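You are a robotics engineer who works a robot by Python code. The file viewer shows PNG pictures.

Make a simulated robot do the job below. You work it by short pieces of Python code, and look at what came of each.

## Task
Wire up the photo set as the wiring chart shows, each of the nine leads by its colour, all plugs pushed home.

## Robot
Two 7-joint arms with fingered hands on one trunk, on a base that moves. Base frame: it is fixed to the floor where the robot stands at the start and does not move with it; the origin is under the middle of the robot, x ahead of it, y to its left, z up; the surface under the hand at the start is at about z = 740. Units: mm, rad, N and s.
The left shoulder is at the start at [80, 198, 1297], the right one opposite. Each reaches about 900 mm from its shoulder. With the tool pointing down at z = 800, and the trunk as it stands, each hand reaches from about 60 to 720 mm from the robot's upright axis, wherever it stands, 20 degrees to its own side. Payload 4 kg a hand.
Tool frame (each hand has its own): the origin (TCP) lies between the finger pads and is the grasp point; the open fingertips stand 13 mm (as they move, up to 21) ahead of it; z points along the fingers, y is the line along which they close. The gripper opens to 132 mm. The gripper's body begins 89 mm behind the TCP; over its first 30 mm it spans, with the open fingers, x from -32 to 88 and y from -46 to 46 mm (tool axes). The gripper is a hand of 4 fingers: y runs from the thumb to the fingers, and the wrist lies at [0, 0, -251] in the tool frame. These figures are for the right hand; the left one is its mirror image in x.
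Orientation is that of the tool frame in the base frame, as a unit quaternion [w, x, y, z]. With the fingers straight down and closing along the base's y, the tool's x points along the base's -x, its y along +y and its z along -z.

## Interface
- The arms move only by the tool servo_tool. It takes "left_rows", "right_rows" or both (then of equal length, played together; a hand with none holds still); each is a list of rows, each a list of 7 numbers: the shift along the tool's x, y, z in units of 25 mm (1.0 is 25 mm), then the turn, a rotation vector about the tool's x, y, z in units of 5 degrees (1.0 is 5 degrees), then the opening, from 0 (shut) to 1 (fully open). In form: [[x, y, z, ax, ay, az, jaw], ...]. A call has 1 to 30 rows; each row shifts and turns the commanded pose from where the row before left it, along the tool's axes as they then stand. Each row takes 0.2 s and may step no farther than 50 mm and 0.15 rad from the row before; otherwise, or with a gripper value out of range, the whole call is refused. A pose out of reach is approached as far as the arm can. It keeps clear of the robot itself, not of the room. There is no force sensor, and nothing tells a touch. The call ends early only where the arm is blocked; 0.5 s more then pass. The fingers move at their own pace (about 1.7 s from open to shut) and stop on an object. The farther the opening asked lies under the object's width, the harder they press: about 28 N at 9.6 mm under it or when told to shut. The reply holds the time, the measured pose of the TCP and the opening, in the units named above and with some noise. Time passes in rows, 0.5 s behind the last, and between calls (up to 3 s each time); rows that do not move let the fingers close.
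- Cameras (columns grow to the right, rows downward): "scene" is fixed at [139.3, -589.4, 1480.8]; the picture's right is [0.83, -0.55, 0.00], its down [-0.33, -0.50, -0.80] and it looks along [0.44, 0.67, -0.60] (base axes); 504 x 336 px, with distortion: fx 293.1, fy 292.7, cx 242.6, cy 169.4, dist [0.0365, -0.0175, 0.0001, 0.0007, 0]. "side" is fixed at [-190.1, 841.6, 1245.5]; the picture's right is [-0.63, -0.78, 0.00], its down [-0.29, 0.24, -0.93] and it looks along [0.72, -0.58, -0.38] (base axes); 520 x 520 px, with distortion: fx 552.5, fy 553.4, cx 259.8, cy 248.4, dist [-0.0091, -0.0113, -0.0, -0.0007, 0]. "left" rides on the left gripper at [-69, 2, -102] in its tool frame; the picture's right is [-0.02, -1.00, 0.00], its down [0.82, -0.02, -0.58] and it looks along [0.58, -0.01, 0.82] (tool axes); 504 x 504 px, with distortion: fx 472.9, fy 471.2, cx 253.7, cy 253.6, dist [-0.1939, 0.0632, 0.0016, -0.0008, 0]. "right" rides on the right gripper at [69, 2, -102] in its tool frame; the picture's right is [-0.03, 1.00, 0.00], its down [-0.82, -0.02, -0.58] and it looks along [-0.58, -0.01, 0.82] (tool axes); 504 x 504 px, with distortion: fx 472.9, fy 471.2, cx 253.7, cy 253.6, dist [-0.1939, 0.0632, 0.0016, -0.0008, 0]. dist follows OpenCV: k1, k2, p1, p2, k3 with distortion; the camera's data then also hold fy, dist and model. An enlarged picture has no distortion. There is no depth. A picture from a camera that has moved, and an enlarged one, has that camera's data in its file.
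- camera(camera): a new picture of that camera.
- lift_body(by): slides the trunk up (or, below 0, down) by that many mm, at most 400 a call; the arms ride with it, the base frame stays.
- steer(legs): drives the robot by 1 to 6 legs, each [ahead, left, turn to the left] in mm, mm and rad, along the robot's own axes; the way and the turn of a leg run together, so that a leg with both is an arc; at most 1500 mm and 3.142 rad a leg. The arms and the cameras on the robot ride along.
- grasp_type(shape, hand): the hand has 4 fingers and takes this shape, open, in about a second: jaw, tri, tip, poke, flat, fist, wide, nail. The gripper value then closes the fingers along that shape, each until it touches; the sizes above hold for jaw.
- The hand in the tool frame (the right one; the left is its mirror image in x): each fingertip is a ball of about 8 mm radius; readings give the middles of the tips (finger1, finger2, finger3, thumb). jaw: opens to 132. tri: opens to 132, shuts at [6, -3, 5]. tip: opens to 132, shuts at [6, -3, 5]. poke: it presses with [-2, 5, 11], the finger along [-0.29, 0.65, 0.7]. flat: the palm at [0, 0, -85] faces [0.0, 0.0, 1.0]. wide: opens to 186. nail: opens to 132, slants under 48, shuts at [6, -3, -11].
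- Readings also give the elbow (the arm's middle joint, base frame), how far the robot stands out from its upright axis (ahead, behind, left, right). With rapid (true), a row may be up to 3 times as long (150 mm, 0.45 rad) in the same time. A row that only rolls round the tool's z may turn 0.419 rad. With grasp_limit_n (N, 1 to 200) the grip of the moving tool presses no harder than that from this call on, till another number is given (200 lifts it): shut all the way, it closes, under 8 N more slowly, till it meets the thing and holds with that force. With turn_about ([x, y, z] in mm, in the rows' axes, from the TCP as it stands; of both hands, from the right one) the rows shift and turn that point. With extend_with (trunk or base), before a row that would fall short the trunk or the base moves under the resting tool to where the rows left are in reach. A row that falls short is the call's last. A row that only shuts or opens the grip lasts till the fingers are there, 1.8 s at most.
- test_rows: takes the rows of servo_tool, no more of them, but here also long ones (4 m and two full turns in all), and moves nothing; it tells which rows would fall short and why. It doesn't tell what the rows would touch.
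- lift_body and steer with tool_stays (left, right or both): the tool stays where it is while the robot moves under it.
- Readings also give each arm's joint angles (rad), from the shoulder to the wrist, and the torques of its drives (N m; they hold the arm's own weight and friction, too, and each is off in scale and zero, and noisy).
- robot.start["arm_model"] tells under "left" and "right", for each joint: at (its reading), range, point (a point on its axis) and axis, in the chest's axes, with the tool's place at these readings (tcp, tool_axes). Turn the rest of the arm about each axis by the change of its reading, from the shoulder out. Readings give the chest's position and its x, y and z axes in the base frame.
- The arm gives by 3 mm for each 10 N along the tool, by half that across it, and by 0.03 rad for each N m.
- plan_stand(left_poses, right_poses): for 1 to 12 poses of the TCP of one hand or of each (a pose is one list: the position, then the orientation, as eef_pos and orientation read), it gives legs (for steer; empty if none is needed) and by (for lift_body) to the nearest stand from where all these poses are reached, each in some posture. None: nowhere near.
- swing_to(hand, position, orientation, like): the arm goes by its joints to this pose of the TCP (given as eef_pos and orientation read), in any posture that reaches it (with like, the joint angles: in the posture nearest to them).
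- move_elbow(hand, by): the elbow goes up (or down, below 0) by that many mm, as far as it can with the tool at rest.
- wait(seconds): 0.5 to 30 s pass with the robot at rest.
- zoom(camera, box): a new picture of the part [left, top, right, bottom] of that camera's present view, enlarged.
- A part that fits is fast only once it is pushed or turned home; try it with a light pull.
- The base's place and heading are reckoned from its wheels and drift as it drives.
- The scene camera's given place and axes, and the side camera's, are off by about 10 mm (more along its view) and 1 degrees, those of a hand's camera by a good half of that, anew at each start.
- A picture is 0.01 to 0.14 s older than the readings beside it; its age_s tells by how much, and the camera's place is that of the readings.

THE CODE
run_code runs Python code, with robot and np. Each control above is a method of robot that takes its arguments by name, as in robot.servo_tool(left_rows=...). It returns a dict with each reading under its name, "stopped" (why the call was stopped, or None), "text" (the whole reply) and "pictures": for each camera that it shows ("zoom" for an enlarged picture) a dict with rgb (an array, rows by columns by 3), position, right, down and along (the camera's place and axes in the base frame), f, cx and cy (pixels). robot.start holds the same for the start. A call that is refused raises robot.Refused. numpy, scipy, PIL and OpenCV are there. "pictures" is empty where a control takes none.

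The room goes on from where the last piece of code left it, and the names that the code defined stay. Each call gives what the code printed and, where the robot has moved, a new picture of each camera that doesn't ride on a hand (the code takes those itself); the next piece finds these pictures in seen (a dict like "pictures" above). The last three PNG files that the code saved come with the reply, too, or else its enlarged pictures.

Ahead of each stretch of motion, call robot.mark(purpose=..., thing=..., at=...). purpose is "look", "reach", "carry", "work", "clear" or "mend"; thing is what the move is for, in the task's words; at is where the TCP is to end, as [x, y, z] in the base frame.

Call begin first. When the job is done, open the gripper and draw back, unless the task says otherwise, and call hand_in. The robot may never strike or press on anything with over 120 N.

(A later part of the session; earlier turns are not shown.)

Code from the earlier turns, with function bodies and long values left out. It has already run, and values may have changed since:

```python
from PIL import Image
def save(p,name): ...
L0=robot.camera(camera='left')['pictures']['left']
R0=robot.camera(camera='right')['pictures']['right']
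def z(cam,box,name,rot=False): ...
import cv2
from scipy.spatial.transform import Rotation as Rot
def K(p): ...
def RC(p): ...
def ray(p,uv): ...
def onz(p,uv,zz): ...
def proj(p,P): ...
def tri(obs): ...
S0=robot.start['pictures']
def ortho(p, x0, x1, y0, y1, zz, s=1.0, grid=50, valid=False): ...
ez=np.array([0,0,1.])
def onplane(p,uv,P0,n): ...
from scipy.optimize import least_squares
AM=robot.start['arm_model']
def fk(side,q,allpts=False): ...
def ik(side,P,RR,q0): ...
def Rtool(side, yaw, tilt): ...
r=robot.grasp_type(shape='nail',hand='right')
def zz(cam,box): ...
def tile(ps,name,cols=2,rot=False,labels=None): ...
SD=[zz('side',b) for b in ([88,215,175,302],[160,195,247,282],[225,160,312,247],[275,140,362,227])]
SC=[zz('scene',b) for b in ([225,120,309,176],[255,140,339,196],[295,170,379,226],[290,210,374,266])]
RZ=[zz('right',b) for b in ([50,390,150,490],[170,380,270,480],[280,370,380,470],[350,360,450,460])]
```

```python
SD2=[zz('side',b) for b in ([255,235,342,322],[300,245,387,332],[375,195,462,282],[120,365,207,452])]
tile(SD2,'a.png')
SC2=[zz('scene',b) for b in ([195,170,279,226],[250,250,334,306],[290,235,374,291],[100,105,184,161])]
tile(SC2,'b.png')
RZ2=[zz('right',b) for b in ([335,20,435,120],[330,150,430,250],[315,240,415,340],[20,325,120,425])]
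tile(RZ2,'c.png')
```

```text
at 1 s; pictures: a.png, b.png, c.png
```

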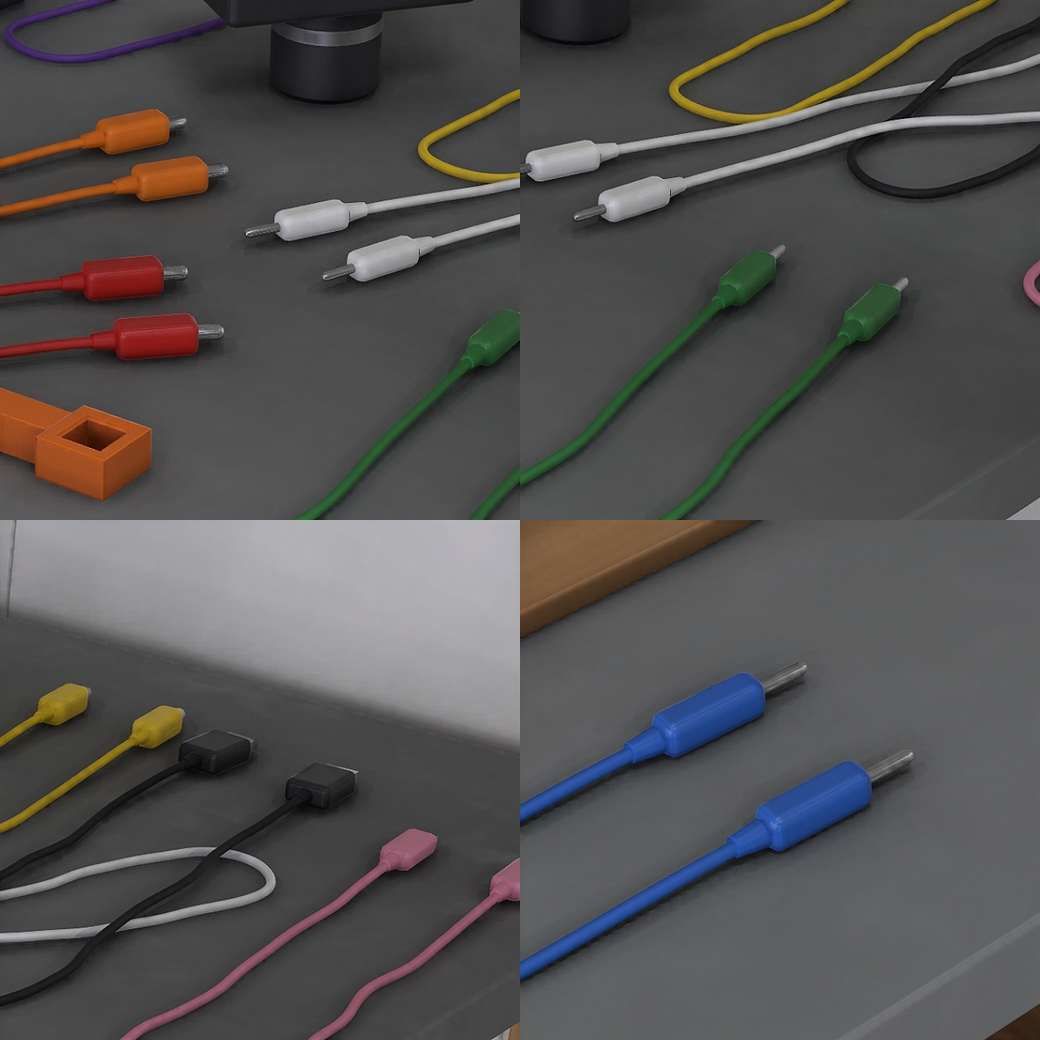

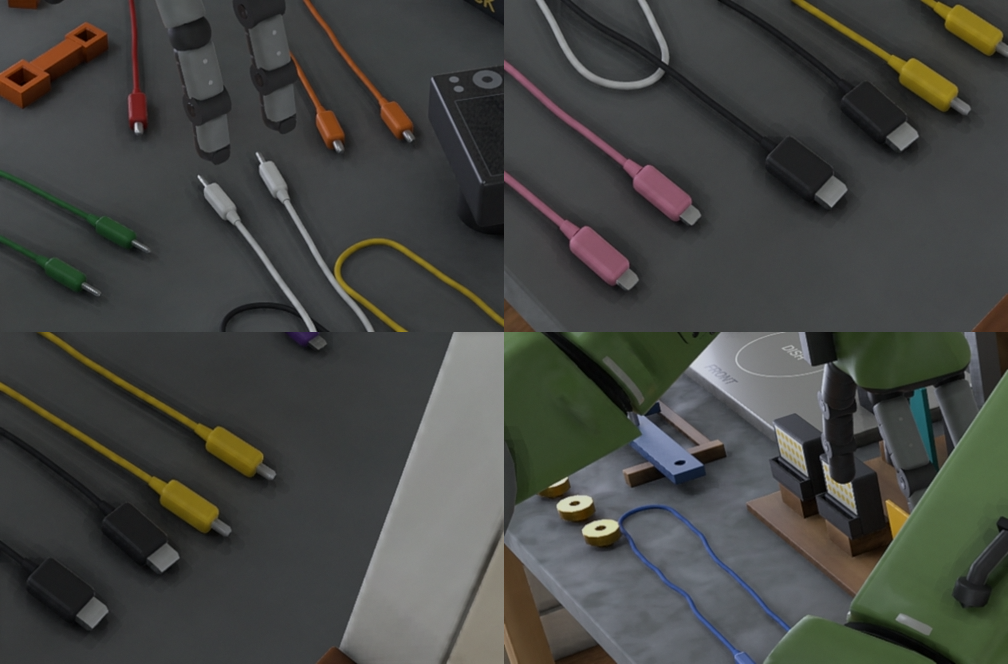

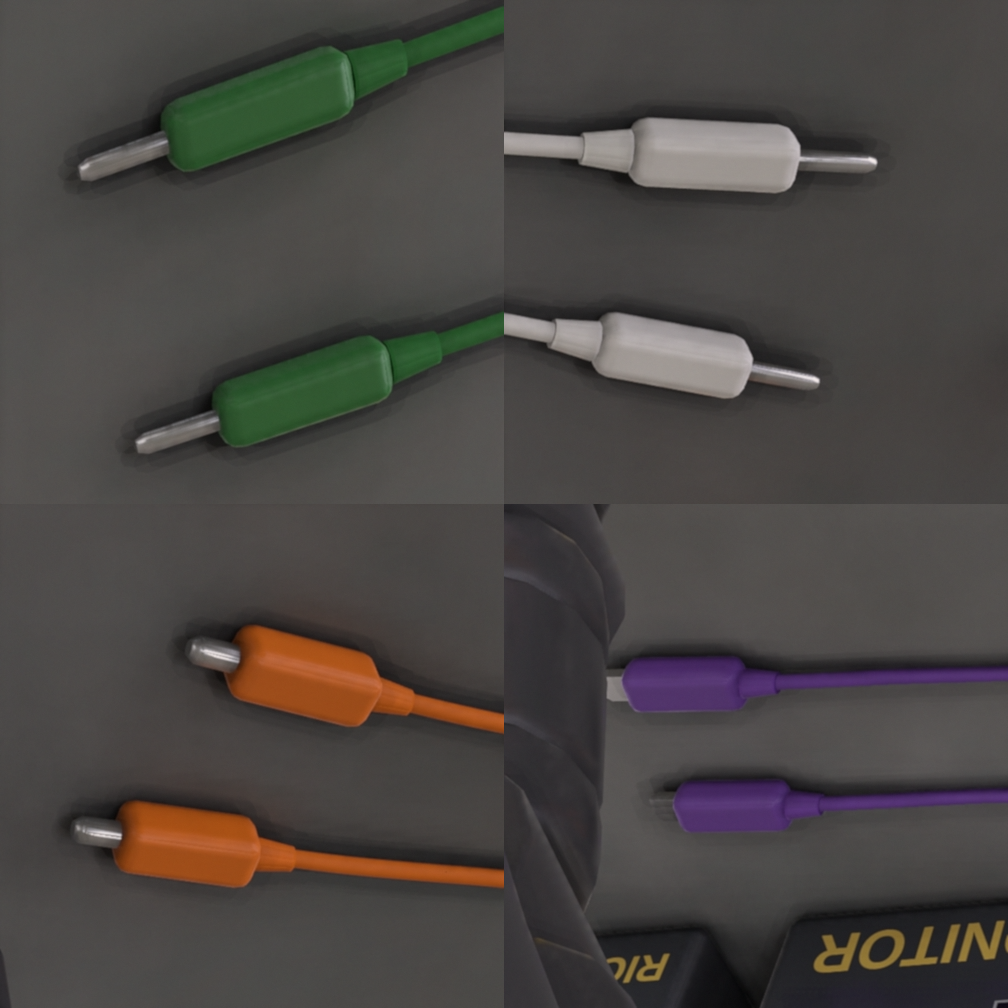

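```python
OBS=[]  # (cam,pic,uv,id)
def addo(cam,ps,k,pts,w=None,h=None):
    p=ps[k]; H,W=p['rgb'].shape[:2]; ox,oy=(k%2)*W,(k//2)*H
    for n,(u,v) in pts.items(): OBS.append((cam,p,(u-ox,v-oy),n))
addo('side',SD,0,dict(LLP=(122,349),LLD=(230,312.5),DRV=(389.5,259)))
addo('side',SD,1,dict(A=(624.5,329.5),B=(696.5,305),C=(767,281.5),D=(834.5,259),E=(900,236.5),F=(963.5,215.5)))
addo('side',SD,2,dict(F=(55,944.5),H=(175.5,903.5),REM=(275.5,870),CD=(336,849.5),CV=(394.5,830),MV=(492.5,797)))
addo('side',SD,3,dict(CD=(557,968.5),CV=(615,949),MV=(713,916),RLD=(872,862),RLP=(925,844)))
addo('scene',SC,0,dict(DRV=(125.5,160),A=(181.5,195),B=(213,213.5),C=(245.5,233),D=(279,253),E=(313,273.5),F=(348.5,295),G=(385.5,316.5)))
addo('scene',SC,1,dict(G=(712.5,198),H=(751,221),REM=(822,263.5),CD=(870,292),CV=(918.5,321.5)))
addo('scene',SC,2,dict(H=(12,375.5),REM=(83,418),CD=(131,446.5),CV=(181,476.5),MV=(273,532),MP=(344,574)))
addo('right',RZ,0,dict(MP=(204.5,214.5),MV=(385,200)))
addo('right',RZ,1,dict(CV=(584,245),CD=(741,233),REM=(899.5,220)))
addo('right',RZ,2,dict(H=(122,749.5),G=(267,738),F=(412.5,726)))
addo('right',RZ,3,dict(F=(582.5,763.5),E=(726,752),D=(871.5,741)))
addo('side',SD2,0,dict(o1=(186,122),o2=(228,170),r2=(223,331),w1=(246,233),w2=(323,276)))
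addo('side',SD2,1,dict(g1=(784,247),g2=(905,280)))
addo('scene',SC2,0,dict(r2=(138,133),o2=(340,151),o1=(411,141),w1=(258,153),w2=(198,176),g1=(150,250),g2=(100,295)))
addo('right',RZ2,0,dict(g2=(80,173),g1=(137,446)))
addo('right',RZ2,1,dict(w2=(877,164),w1=(819,383)))
addo('right',RZ2,2,dict(o2=(187,649),o1=(73,829)))
addo('side',SD2,2,dict(y1j=(38,718),y2j=(132,741),k2j=(288,803),p1j=(381,867)))
addo('scene',SC2,2,dict(y1j=(196,428),y2j=(150,483)))
addo('scene',SC2,1,dict(k2j=(766,142),p1j=(627,162)))
SOCK=['LLP','LLD','DRV','A','B','C','D','E','F','G','H','REM','CD','CV','MV','MP','RLD','RLP']
def corr(p,c):
    M=RC(p); M2=Rot.from_rotvec(c[:3]).as_matrix()@M
    q=dict(p); q['right'],q['down'],q['along']=M2; q['position']=np.array(p['position'])+M.T@c[3:6]; return q
def pj(p,X):
    c=RC(p)@(X-p['position']); return np.array([p['f']*c[0]/c[2]+p['cx'],p.get('fy',p['f'])*c[1]/c[2]+p['cy']])
ids=sorted({o[3] for o in OBS}); cams=['side','scene','right']
X0={}
for n in ids:
    ob=[(o[1],o[2]) for o in OBS if o[3]==n]
    X0[n]=tri(ob)[0] if len({o[0] for o in OBS if o[3]==n})>1 else onz(*ob[0],772)
def f(x):
    C={c:x[6*i:6*i+6]*np.r_[[.01]*3,[1]*3] for i,c in enumerate(cams)}
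    X={n:x[21+3*i:24+3*i] for i,n in enumerate(ids)}
    tht,d0,z0=x[18:21]; r=[]
    for cam,p,uv,n in OBS: r+=list((pj(corr(p,C[cam]),X[n])-uv)/(0.7 if n in SOCK else 2))
    for c in cams: r+=list(C[c][:3]/(0.011 if c!='right' else .006))+list(C[c][3:]/(8 if c!='right' else 4))
    for n in ids:
        if n in SOCK: r+=[(X[n][2]-z0)/0.5,(X[n][0]*np.cos(tht)+X[n][1]*np.sin(tht)-d0)/1]
        else: r+=[(X[n][2]-dict(o=747,r=747,y=747,w=745.5,g=745.5,k=745.5,p=745)[n[0]])/1]
    return np.array(r)
x0=np.r_[np.zeros(18),0.122,826,772,np.concatenate([X0[n] for n in ids])]
s=least_squares(f,x0); x=s.x
CAL={c:x[6*i:6*i+6]*np.r_[[.01]*3,[1]*3] for i,c in enumerate(cams)}
W={n:x[21+3*i:24+3*i] for i,n in enumerate(ids)}
print('rms',np.sqrt(np.mean(s.fun**2)),'theta',np.degrees(x[18]),x[19:21])
for c in cams: print(c,np.degrees(CAL[c][:3]),CAL[c][3:])
th=x[18]; ex=np.array([np.cos(th),np.sin(th),0]); ey=np.array([-np.sin(th),np.cos(th),0]); RT=np.c_[ex,ey,ez]
for n in SOCK+[i for i in ids if i not in SOCK]: print(n,W[n],RT.T@W[n])
```

```text
rms 0.3952375279498332 theta 6.201000405554975 [829.14 776.62]
side [0.4  0.14 0.33] [ 1.59 -7.42 13.45]
scene [-0.8  -0.92 -0.72] [ 1.6   6.03 -9.85]
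right [ 0.15 -0.43  0.16] [ 5.29  1.34 -4.64]
LLP [786.33 438.99 776.62] [829.15 351.49 776.62]
LLD [790.88 397.5  776.64] [829.19 309.75 776.64]
DRV [798.11 332.32 776.58] [829.33 244.17 776.58]
A [804.74 268.61 776.55] [829.05 180.11 776.55]
B [808.62 235.14 776.54] [829.28 146.42 776.54]
C [812.27 201.35 776.48] [829.27 112.43 776.48]
D [815.97 167.84 776.44] [829.32  78.72 776.44]
E [819.45 134.14 776.5 ] [829.15  44.84 776.5 ]
F [823.   100.57 776.51] [829.05  11.09 776.51]
G [826.52  67.03 776.7 ] [828.92 -22.64 776.7 ]
H [830.18  33.32 776.7 ] [828.92 -56.55 776.7 ]
REM [836.59 -25.98 776.7 ] [ 828.89 -116.19  776.7 ]
CD [840.85 -63.62 776.71] [ 829.06 -154.08  776.71]
CV [ 844.91 -101.17  776.63] [ 829.04 -191.84  776.63]
MV [ 852.19 -167.57  776.59] [ 829.1  -258.64  776.59]
MP [ 857.25 -214.98  776.74] [ 829.01 -306.32  776.74]
RLD [ 865.12 -283.85  776.74] [ 829.4  -375.63  776.74]
RLP [ 869.69 -325.34  776.77] [ 829.46 -417.38  776.77]
g1 [496.2   64.76 745.91] [500.29  10.78 745.91]
g2 [454.01  50.93 745.68] [456.86   1.59 745.68]
k2j [ 543.19 -266.76  744.58] [ 511.19 -323.87  744.58]
o1 [687.42  53.36 746.84] [689.16 -21.21 746.84]
o2 [643.58  71.06 746.89] [647.49   1.13 746.89]
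p1j [ 479.86 -237.9   744.9 ] [ 451.36 -288.35  744.9 ]
r2 [546.07 161.26 747.11] [560.29 101.33 747.11]
w1 [599.43 102.3  745.88] [606.97  36.95 745.88]
w2 [556.64 105.14 746.06] [564.74  44.4  746.06]
y1j [ 668.33 -258.96  746.79] [ 636.44 -329.64  746.79]
y2j [ 624.74 -268.93  746.54] [ 592.04 -334.84  746.54]
at 1 s; pictures: none, as the robot has not moved
```

```python
for tilt in (0,15):
    print('tilt',tilt)
    for rel in (-540,-480,-440,-400,-360,-320,-280,-240):
        out=[]
        for r_ in (100,150,200,300,400,500,550,600,630,660):
            q,e=ik('right',np.array([77.5+r_,-198,rel]),Rtool('right',0,np.radians(tilt)),np.array(AM['right']['at']))
            out.append(f"{r_}:{e:3.0f}")
        print(rel,' '.join(out))
```

```text
tilt 0
-540 100:  0 150:  0 200:  0 300:  0 400:  0 500:  0 550:  0 600: 15 630: 37 660: 59
-480 100:  0 150:  0 200:  0 300:  0 400:  0 500:  0 550:  0 600:  0 630: 18 660: 41
-440 100:  0 150:  0 200:  0 300:  0 400:  0 500:  0 550:  0 600:  0 630:  8 660: 31
-400 100:  0 150:  0 200:  0 300:  0 400:  0 500:  0 550:  0 600:  0 630:  0 660: 23
-360 100: 11 150: 14 200:  5 300:  0 400:  0 500:  0 550:  0 600:  0 630:  0 660: 17
-320 100: 41 150: 43 200: 34 300: 15 400:  0 500:  0 550:  0 600:  0 630:  0 660: 13
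-280 100: 74 150: 71 200: 63 300: 44 400: 19 500:  0 550:  0 600:  0 630:  0 660: 10
-240 100:106 150: 99 200: 92 300: 72 400: 47 500:  0 550:  0 600:  0 630:  0 660: 10
tilt 15
-540 100:  0 150:  0 200:  0 300:  0 400:  0 500:  0 550:  0 600:  0 630:  0 660: 15
-480 100:  0 150:  0 200:  0 300:  0 400:  0 500:  0 550:  0 600:  0 630:  0 660:  0
-440 100: 12 150:  0 200:  0 300:  0 400:  0 500:  0 550:  0 600:  0 630:  0 660:  0
-400 100: 29 150:  0 200:  0 300:  0 400:  0 500:  0 550:  0 600:  0 630:  0 660:  0
-360 100: 38 150:  0 200:  0 300:  0 400:  0 500:  0 550:  0 600:  0 630:  0 660:  0
-320 100: 42 150:  3 200:  0 300:  0 400:  0 500:  0 550:  0 600:  0 630:  0 660:  0
-280 100: 56 150: 18 200: 11 300:  0 400:  0 500:  0 550:  0 600:  0 630:  0 660:  0
-240 100: 80 150: 48 200: 39 300: 15 400:  2 500:  0 550:  0 600:  0 630:  0 660:  0
at 1 s; pictures: none, as the robot has not moved
```

```python
def q2R(q): return Rot.from_quat([q[1],q[2],q[3],q[0]]).as_matrix()
def R2q(R):
    q=Rot.from_matrix(R).as_quat(); return [q[3],q[0],q[1],q[2]]
LAST={}
def upd(r):
    LAST.update({k:v for k,v in r.items() if k not in('pictures','text')}); return r
def T(v): return RT@np.array(v,float)
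def iT(v): return RT.T@np.array(v,float)
def show():
    for h in('left','right'):
        R=RT.T@q2R(LAST[h+'_orientation'])
        print(h,iT(LAST[h+'_eef_pos']),'x',R[:,0],'z',R[:,2],'gap',LAST[h+'_finger_gap'],'q',np.array(LAST[h+'_joint angles']))
    print('t',LAST['t'],'stopped',LAST['stopped'],'base',LAST['robot x, y, heading'],'chest',LAST['chest position'])
robot.mark(purpose='reach',thing='purple lead',at=[705,133,925])
r=upd(robot.steer(legs=[[252,94,0.107]])); show()
print(r['pictures'].keys())
```

```text
left [693.62 380.1  973.3 ] x [-1. -0.  0.] z [-0. -0. -1.] gap 131.8 q [ 0.26 -0.52  1.67  0.91  1.29 -2.86  2.6 ]
right [713.66  61.87 973.  ] x [-1. -0.  0.] z [-0. -0. -1.] gap 131.8 q [-0.43 -0.25  1.5   0.81  1.84  2.86  0.71]
t 3.4 stopped None base [242.5, 109.1, 0.114] chest [245.8, 112.0, 1295.9]
dict_keys([])
at 3 s; pictures: scene, side
```

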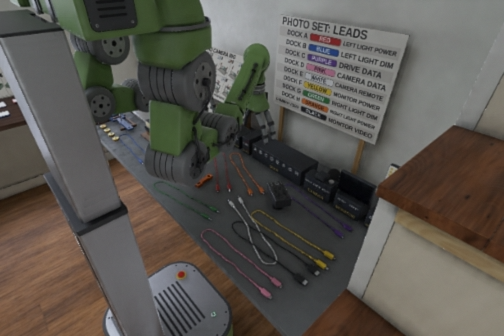

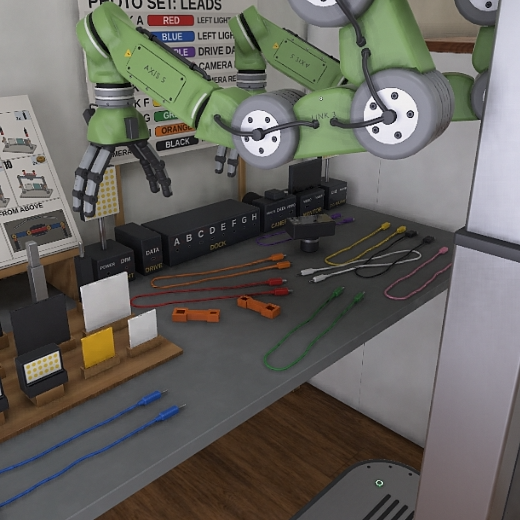

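```python
def cam(h):
    r=robot.camera(camera=h); return r['pictures'][h]
L1=cam('left'); R1=cam('right'); tile([L1,R1],'a.png')
print(robot.camera(camera='right').keys())
print(R1['position'],R1['along'])
```

```text
dict_keys(['stopped', 'text', 'taken', 'pictures'])
[ 634.5  135.1 1075.5] [ 0.57  0.05 -0.82]
at 3 s; pictures: a.png
```

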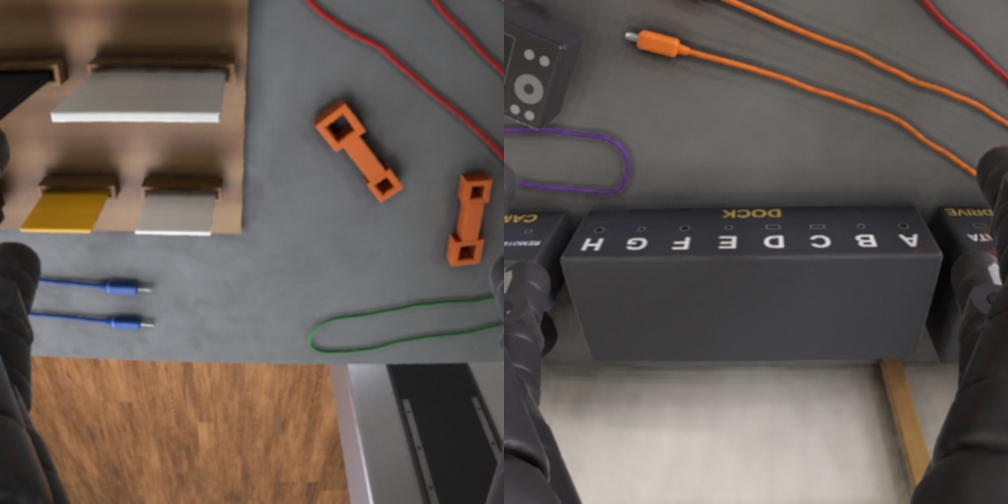

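```python
ps=[zz('right',[60,190,160,290]) for i in range(6)]
for p in ps: print(p['position'],np.round(p['along'],4).tolist(),np.round(p['right'],4).tolist(),p['f'],p['cx'],p['cy'])
RZ3=[zz('right',b) for b in ([70,180,170,280],[190,180,290,280],[305,180,405,280],[105,0,205,100])]
tile(RZ3,'a.png')
LZ=[zz('left',b) for b in ([85,255,185,355],[305,95,415,205],[404,168,504,268],[160,170,260,270])]
tile(LZ,'b.png')
SD3=[zz('side',b) for b in ([155,275,242,362],[215,260,302,347],[110,290,197,377],[270,135,357,222])]
tile(SD3,'c.png')
```

```text
[ 634.5  135.1 1075.5] [0.5735, 0.0498, -0.8177] [-0.087, 0.9962, -0.0003] 2239.5 951.1 319.9
[ 634.5  135.1 1075.5] [0.5735, 0.0498, -0.8177] [-0.087, 0.9962, -0.0003] 2239.5 951.1 319.9
[ 634.5  135.1 1075.5] [0.5735, 0.0498, -0.8177] [-0.087, 0.9962, -0.0003] 2239.5 951.1 319.9
[ 634.5  135.1 1075.5] [0.5735, 0.0498, -0.8177] [-0.087, 0.9962, -0.0003] 2239.5 951.1 319.9
[ 634.5  135.1 1075.5] [0.5735, 0.0498, -0.8177] [-0.087, 0.9962, -0.0003] 2239.5 951.1 319.9
[ 634.5  135.1 1075.5] [0.5735, 0.0498, -0.8177] [-0.087, 0.9962, -0.0003] 2239.5 951.1 319.9
at 3 s; pictures: a.png, b.png, c.png
```

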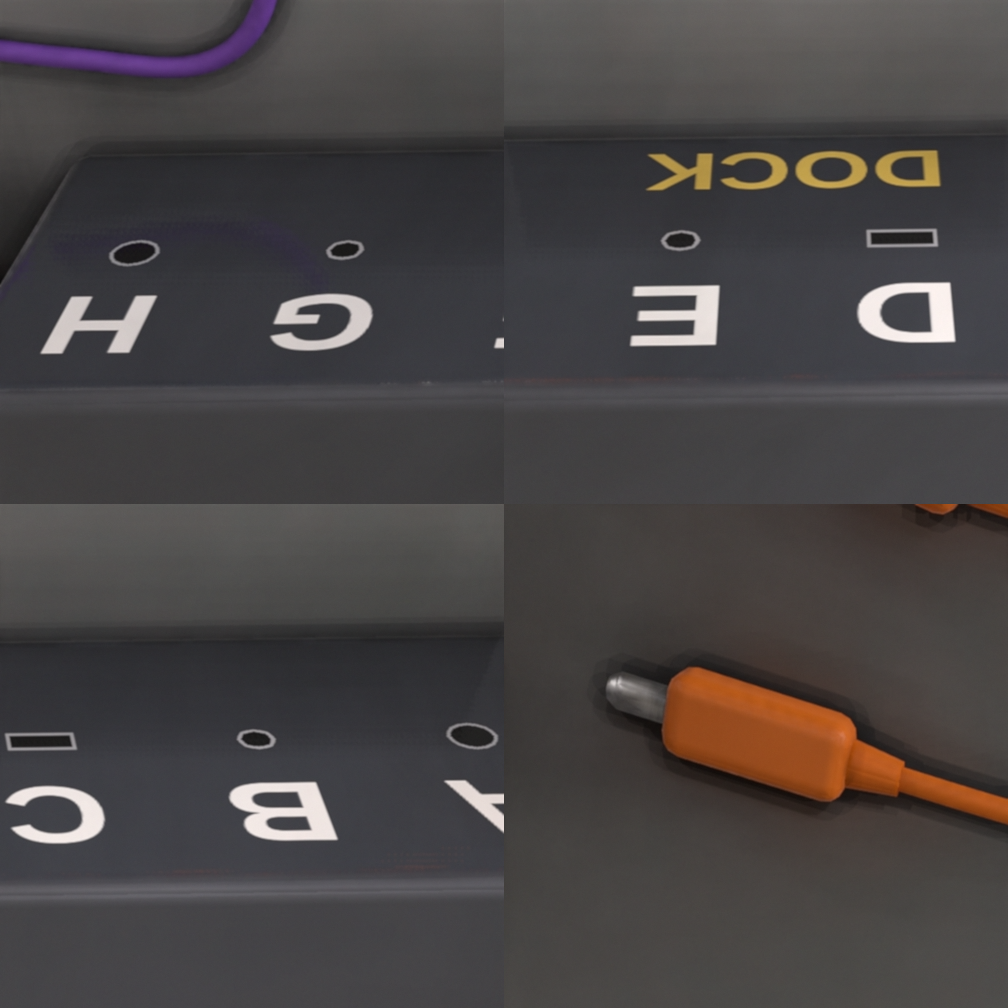

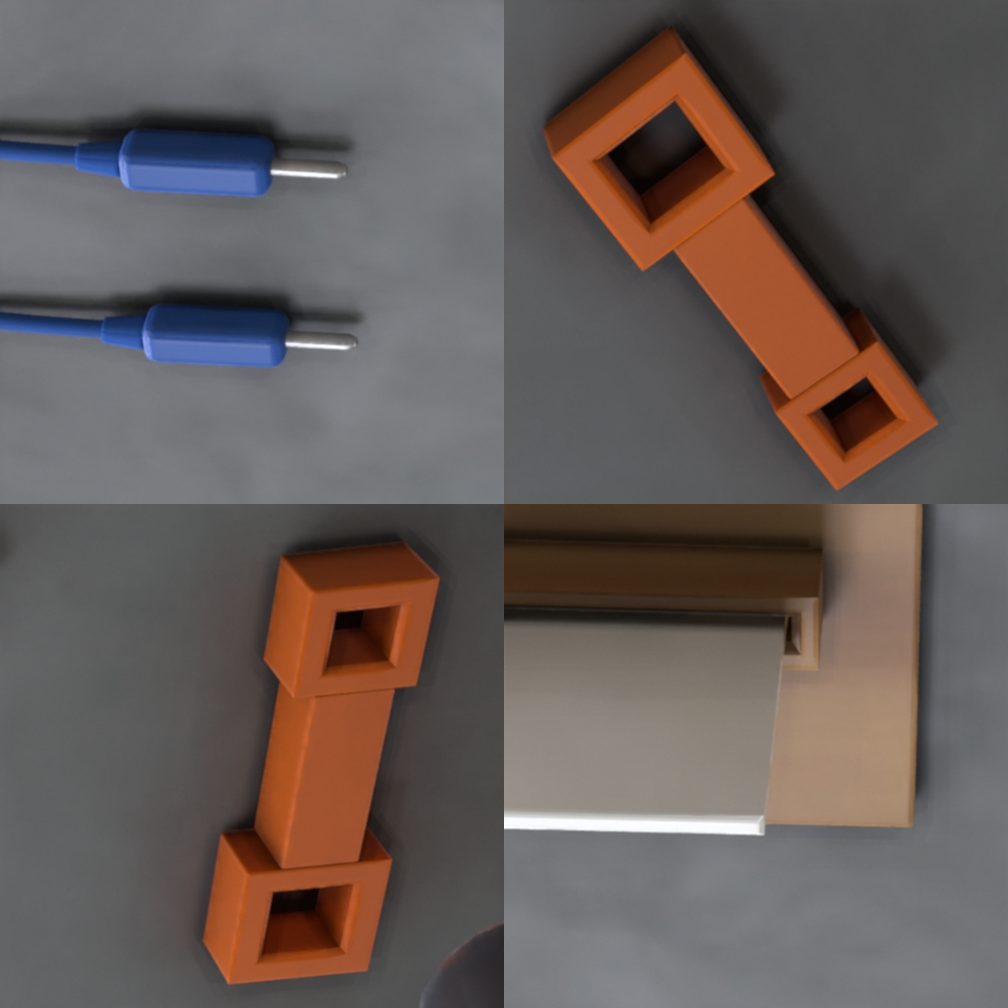

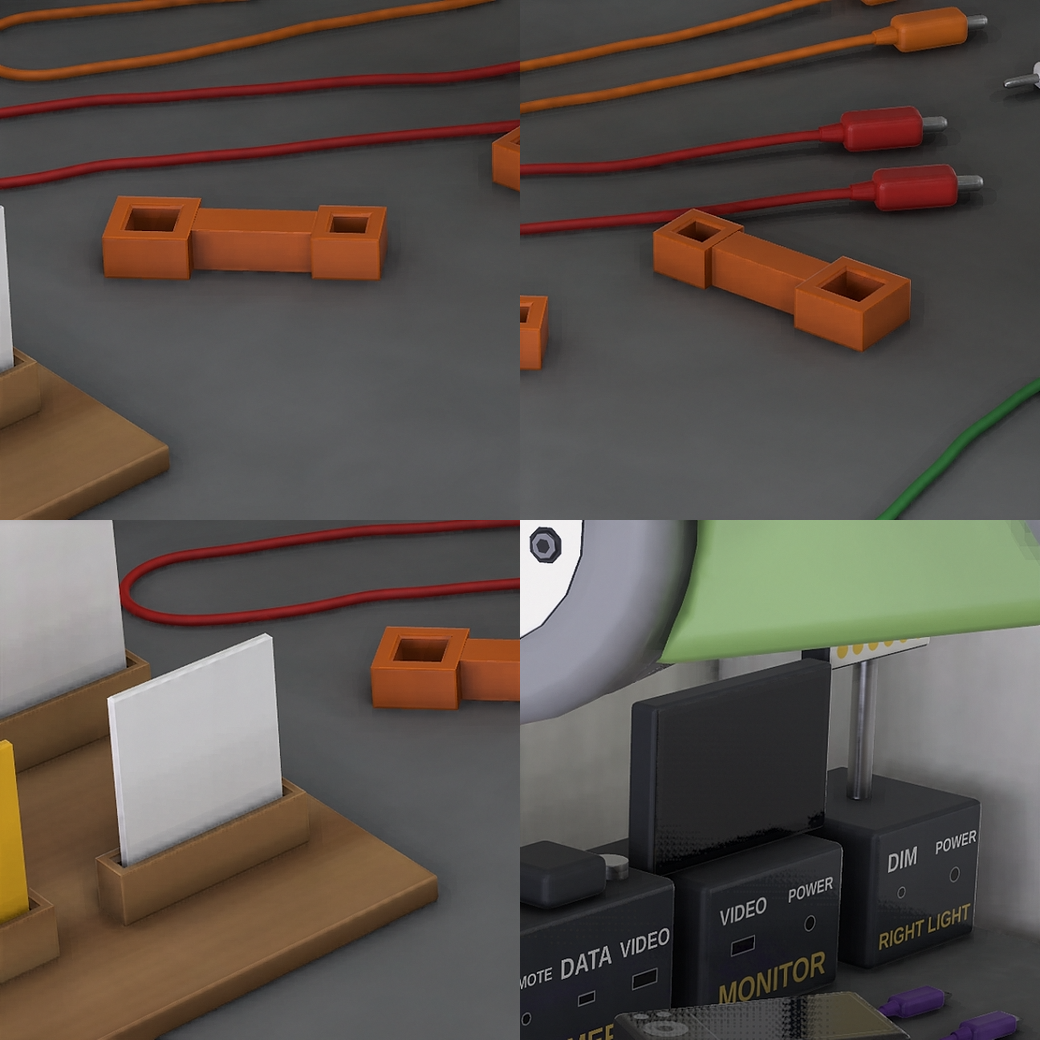

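```python
from scipy.spatial.transform import Slerp
CMD={h:[np.array(LAST[h+'_eef_pos'],float),q2R(LAST[h+'_orientation']),1.0] for h in('left','right')}
def path(h,wps,v=40,w=0.13,rnd=25,start=None):
    """wps: list of (P base, R base, jaw). returns list of poses"""
    s0=start or CMD[h]
    Ps=[s0[0]]+[np.array(a[0],float) for a in wps]; Rs=[s0[1]]+[a[1] for a in wps]; Js=[s0[2]]+[a[2] for a in wps]
    Ts=[0]
    for i in range(1,len(Ps)):
        vi=wps[i-1][3] if len(wps[i-1])>3 else v
        ang=np.linalg.norm(Rot.from_matrix(Rs[i-1].T@Rs[i]).as_rotvec())
        Ts.append(Ts[-1]+max(np.linalg.norm(Ps[i]-Ps[i-1])/vi,ang/w,0.05))
    Ts=np.array(Ts); sl=Slerp(Ts,Rot.from_matrix(np.array(Rs))); Ps=np.array(Ps)
    box=1.6 if Ts[-1]>2 else 0.01   # smoothing window in rows
    n=int(np.ceil(Ts[-1]+box)); sc_=(Ts[-1]+box)/n; out=[]
    for k in range(1,n+1):
        tt=np.clip(k*sc_-np.linspace(0,box,9),0,Ts[-1])
        P=np.mean([[np.interp(t,Ts,Ps[:,j]) for j in range(3)] for t in tt],0)
        out.append((P,sl(tt).mean().as_matrix(),float(np.mean(np.interp(tt,Ts,Js)))))
    out[-1]=(Ps[-1],Rs[-1],Js[-1])
    return out
def torows(h,poses,start=None):
    P,R,_=start or CMD[h]; rows=[]
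    for P2,R2,j in poses:
        rows.append([float(a) for a in list(R.T@(P2-P)/25)+list(np.degrees(Rot.from_matrix(R.T@R2).as_rotvec())/5)+[np.clip(j,0,1)]]); P,R=P2,R2
    return rows
def test(h,poses):
    r=robot.test_rows(**{h+'_rows':torows(h,poses)[:30]}); print(r['text'])
def run(left=None,right=None,quiet=False,**kw):
    d={h:list(p) for h,p in(('left',left),('right',right)) if p}
    n=max(len(p) for p in d.values())
    for h in d: d[h]+= [d[h][-1]]*(n-len(d[h]))
    for i in range(0,n,30):
        r=upd(robot.servo_tool(**{h+'_rows':torows(h,d[h][i:i+30]) for h in d},**kw))
        for h in d: CMD[h]=list(d[h][min(i+29,n-1)])
        if r['stopped']:
            print('STOPPED',r['stopped'],r['text'][:600]); break
    for h in d:
        P=np.array(r[h+'_eef_pos']); R=q2R(r[h+'_orientation'])
        if not quiet: print(h,'n',n,'at',iT(P),'err',iT(P-CMD[h][0]),'rot err deg',RT.T@np.degrees(Rot.from_matrix(R@CMD[h][1].T).as_rotvec()),'gap',r[h+'_finger_gap'],'t',r['t'])
    return r
def RTt(h,yawdeg,tiltdeg): return RT@Rtool(h,np.radians(yawdeg),np.radians(tiltdeg))
pc=corr(RZ2[3],CAL['right'])
print(iT(onz(pc,(179,180),745)),iT(onz(pc,(229,302),745)))
wp=[(T([722,-120,930]),RTt('right',-50,0),0.4),(T([728,-320,850]),RTt('right',-96,0),28/132)]
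ps=path('right',wp); print(len(ps)); test('right',ps)
```

```text
[ 735.88 -322.02  745.  ] [ 780.87 -326.76  745.  ]
15
every row is in reach
right fingertips at the last pose, as now bent (base frame): [[831.0, -222.0, 847.0], [831.0, -258.0, 847.0], [683.0, -259.0, 846.0], [683.0, -223.0, 846.0]]
at 3 s; pictures: scene, side
```

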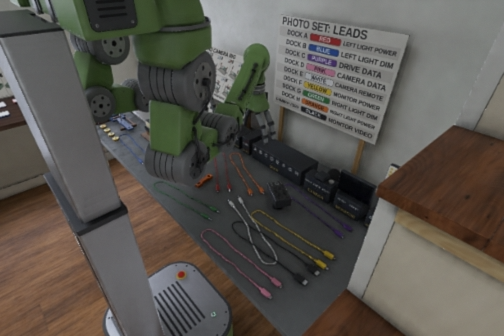

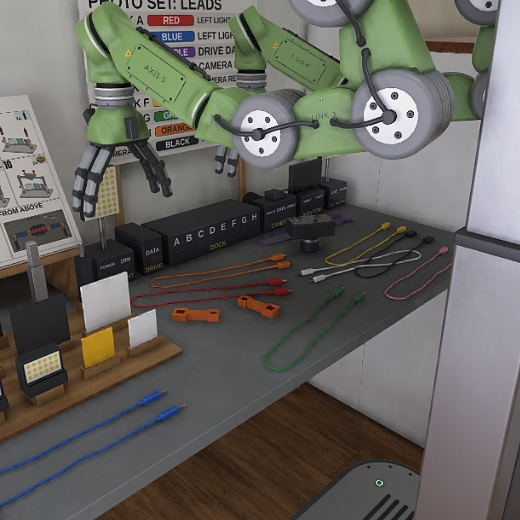

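```python
robot.mark(purpose='reach',thing='purple lead, first plug',at=T([736,-322,745]).tolist())
r=run(right=path('right',[(T([722,-150,915]),RTt('right',-45,0),40/132)]))
print(r['right_fingertips'],r['pictures'].keys(),r['chest position'])
R2=cam('right'); save(R2,'a.png')
```

```text
right n 8 at [ 720.09 -152.07  916.4 ] err [-1.91 -2.07  1.4 ] rot err deg [ 0.16 -0.2   0.15] gap 38.3 t 6.2
[[17.6, 25.6, -10.8], [-18.8, 26.3, -11.1], [-18.2, -25.5, -10.5], [18.2, -28.5, -11.1]] dict_keys([]) [245.7, 110.2, 1296.5]
at 6 s; pictures: scene, side, a.png
```

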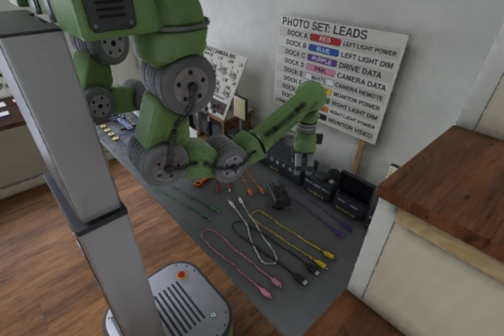

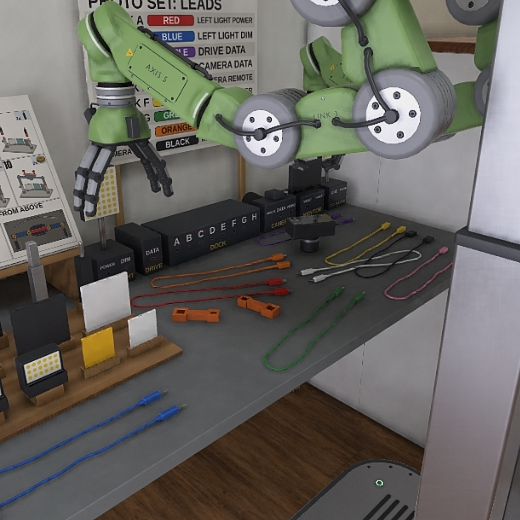

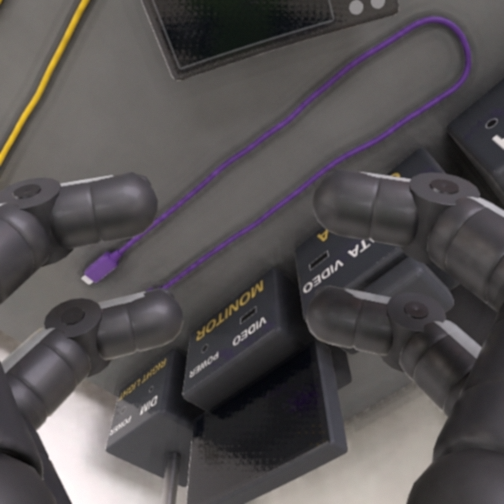

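```python
def toolcam(p,h,r=None):
    r=r or LAST; P=np.array(r[h+'_eef_pos']); R=q2R(r[h+'_orientation']); q=dict(p)
    q['position']=R.T@(p['position']-P)
    for k in('right','down','along'): q[k]=R.T@p[k]
    return q
tc=toolcam(R2,'right'); print(tc['position'],tc['right'],tc['down'],tc['along'])
for uv,xx in(((445,187),28),((25,190),28),((415,311),-8),((71,317),-8),((347,203),18),((124,205),18),((333,315),-18),((157,314),-18)):
    print(uv,onplane(tc,uv,[xx,0,0],np.array([1.,0,0])))
print(proj(tc,LAST['right_fingertips']))
RZ4=[zz('right',b) for b in ([180,280,280,380],[270,215,370,315],[90,350,190,450],[414,80,504,170],[60,215,160,315],[300,150,480,330])]
tile(RZ4,'a.png',cols=3)
```

```text
[  70.34    4.6  -103.52] [-0.03  1.   -0.  ] [-0.82 -0.02 -0.58] [-0.58 -0.01  0.82]
(445, 187) [ 28.    41.82 -21.78]
(25, 190) [ 28.   -44.52 -18.11]
(415, 311) [ -8.    42.69 -18.63]
(71, 317) [ -8.   -43.28 -18.31]
(347, 203) [ 18.    24.65 -10.06]
(124, 205) [ 18.   -26.78  -8.31]
(333, 315) [-18.    24.25  -8.31]
(157, 314) [-18.   -24.48  -6.45]
[[351.54 206.07]
 [341.64 323.91]
 [151.11 324.57]
 [113.81 210.49]]
at 6 s; pictures: a.png
```

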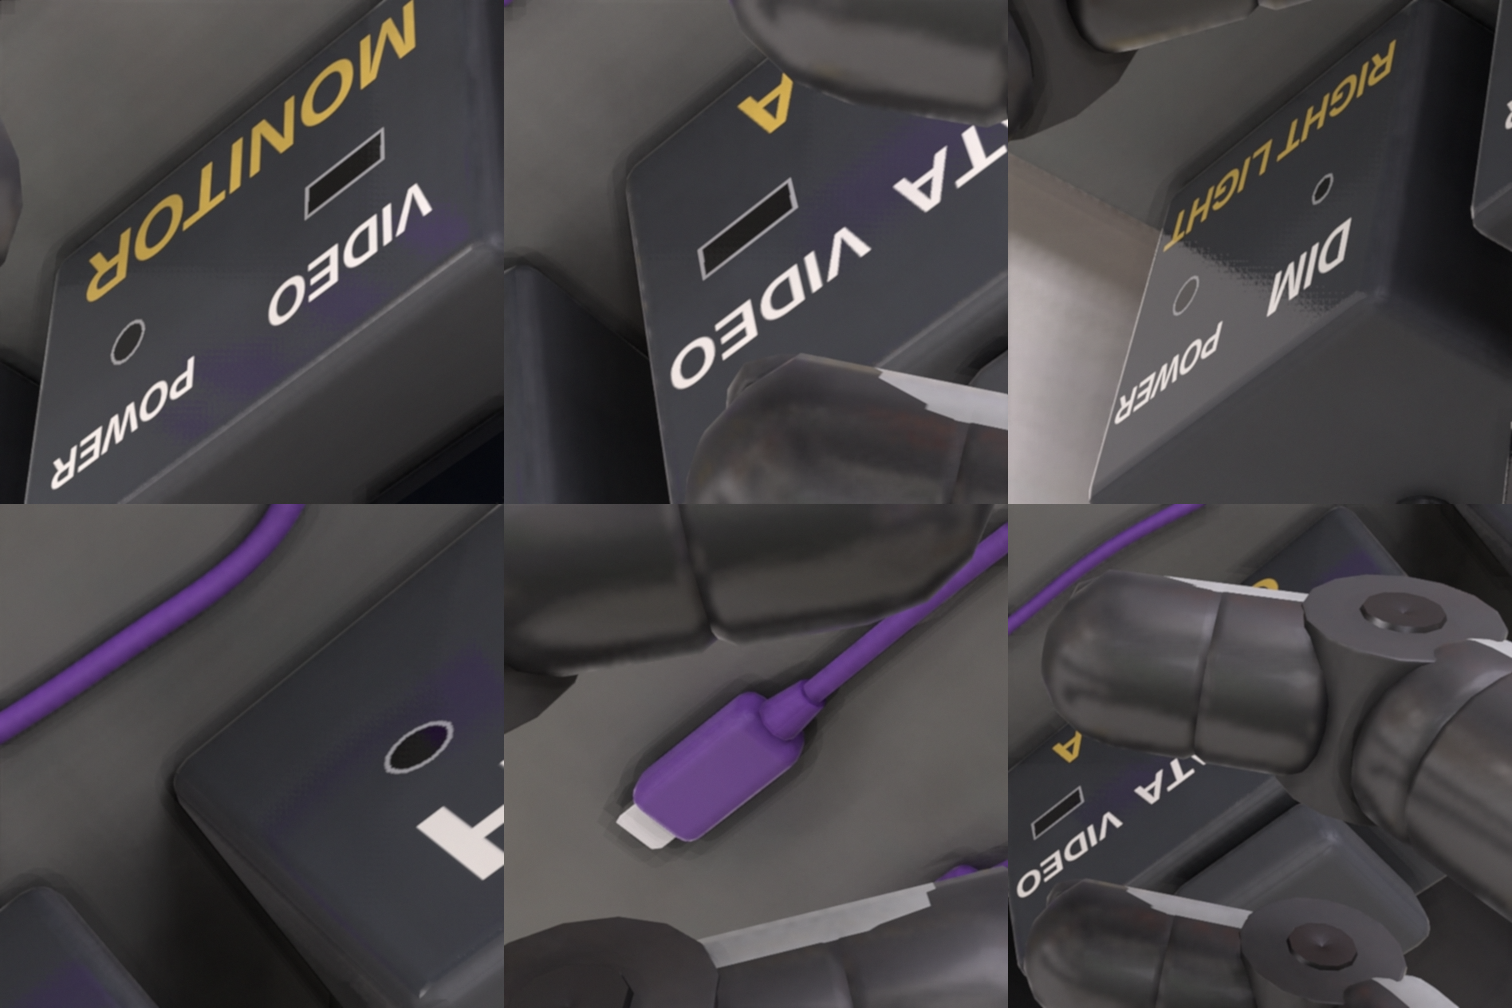

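```python
for p,r_,h in ((S0['right'],robot.start,'right'),(S0['left'],robot.start,'left'),(R0,robot.start,'right'),(L0,robot.start,'left'),(cam('left'),LAST,'left')):
    t_=toolcam(p,h,r_); print(h,t_['position'],np.round(t_['right'],4).tolist(),np.round(t_['along'],4).tolist())
def rect(p,C,u,v,hw,hh,s=20):
    a=np.arange(-hw*s,hw*s+1)/s; b=np.arange(-hh*s,hh*s+1)/s
    A,B=np.meshgrid(a,b); P=C+A[...,None]*u+B[...,None]*v
    c=(P-p['position'])@RC(p).T
    U=p['f']*c[...,0]/c[...,2]+p['cx']; V=p.get('fy',p['f'])*c[...,1]/c[...,2]+p['cy']
    return cv2.remap(np.asarray(p['rgb']).astype(np.uint8),U.astype(np.float32),V.astype(np.float32),cv2.INTER_CUBIC)
ims=[rect(corr(RZ[2],CAL['right']),W['H'],-ey,-ez,10,7),rect(corr(RZ[2],CAL['right']),W['G'],-ey,-ez,10,7),rect(corr(RZ[1],CAL['right']),W['CD'],-ey,-ez,10,7),rect(corr(RZ[1],CAL['right']),W['CV'],-ey,-ez,10,7)]
tile(ims,'a.png')
for im in ims:
    g=im.mean(2); from scipy.signal import find_peaks
    a=g[135:146].mean(0); b=g[:,195:206].mean(1)
    print((find_peaks(a,prominence=20)[0]-200)/20,(find_peaks(b,prominence=20)[0]-140)/20)
```

```text
right [  71.41    2.45 -101.51] [-0.0219, 0.9997, -0.0018] [-0.5769, -0.0111, 0.8167]
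left [ -68.39   -0.19 -103.84] [-0.0232, -0.9997, -0.0008] [0.575, -0.014, 0.818]
right [  71.41    2.45 -101.51] [-0.0219, 0.9997, -0.0018] [-0.5769, -0.0111, 0.8167]
left [ -68.39   -0.19 -103.84] [-0.0232, -0.9997, -0.0008] [0.575, -0.014, 0.818]
left [ -67.64    0.13 -102.4 ] [-0.024, -0.9997, 0.0] [0.579, -0.0139, 0.8152]
[-3.6  3.7] [-3.45  3.65]
[-2.4   2.85] [-2.3   2.75]
[-5.1   5.05] [-2.   2.3]
[-7.9   7.95] [-3.1  3.1]
at 6 s; pictures: a.png
```

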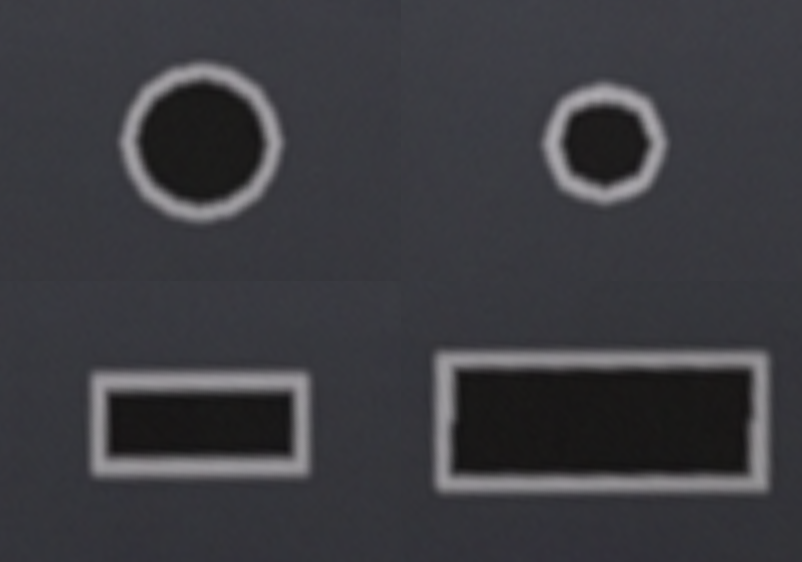

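```python
r=robot.camera(camera='right'); print(r['text'],r['taken'])
for p in (R2,RZ4[0],r['pictures']['right']): print(p['position'],np.round(p['right'],4).tolist(),np.round(p['along'],4).tolist(),p['age_s'])
for p in (L1,LZ[0],cam('left')): print(p['position'],np.round(p['right'],4).tolist(),np.round(p['along'],4).tolist(),p['age_s'])
print(LAST['left_eef_pos'],LAST['right_eef_pos'],LAST['right_orientation'])
for h in('left','right'):
    for rr in (robot.start,LAST):
        P,R=fk(h,rr[h+'_joint angles']); A=np.array(rr['chest axes']).T
        print(h,np.array(rr['chest position'])+A@P-rr[h+'_eef_pos'])
print([m for m in dir(robot) if not m.startswith('_')])
```

```text
taken 
[ 679.9  -26.2 1019.9] [0.6447, 0.7645, 0.0068] [0.4443, -0.3675, -0.817] 0.029
[ 679.9  -26.2 1019.9] [0.6447, 0.7645, 0.0068] [0.4443, -0.3675, -0.817] 0.029
[ 679.9  -26.2 1019.9] [0.6447, 0.7645, 0.0068] [0.4443, -0.3675, -0.817] 0.029
[ 717.   461.8 1075.4] [0.1367, -0.9906, -0.0017] [-0.5758, -0.0781, -0.8139] 0.042
[ 717.   461.8 1075.4] [0.1367, -0.9906, -0.0017] [-0.5758, -0.0781, -0.8139] 0.042
[ 714.8  459.6 1076.6] [0.1357, -0.9907, 0.0] [-0.5738, -0.0786, -0.8152] 0.026
[647.6, 451.9, 974.2] [732.3, -73.4, 916.4] [0.001, 0.331, 0.944, 0.002]
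left [-2.26 -1.32  0.41]
left [-1.01 -1.59  0.78]
right [-3.7  -0.36 -0.52]
right [-0.95 -0.37 -0.02]
['Refused', 'start']
at 6 s; pictures: none, as the robot has not moved
```

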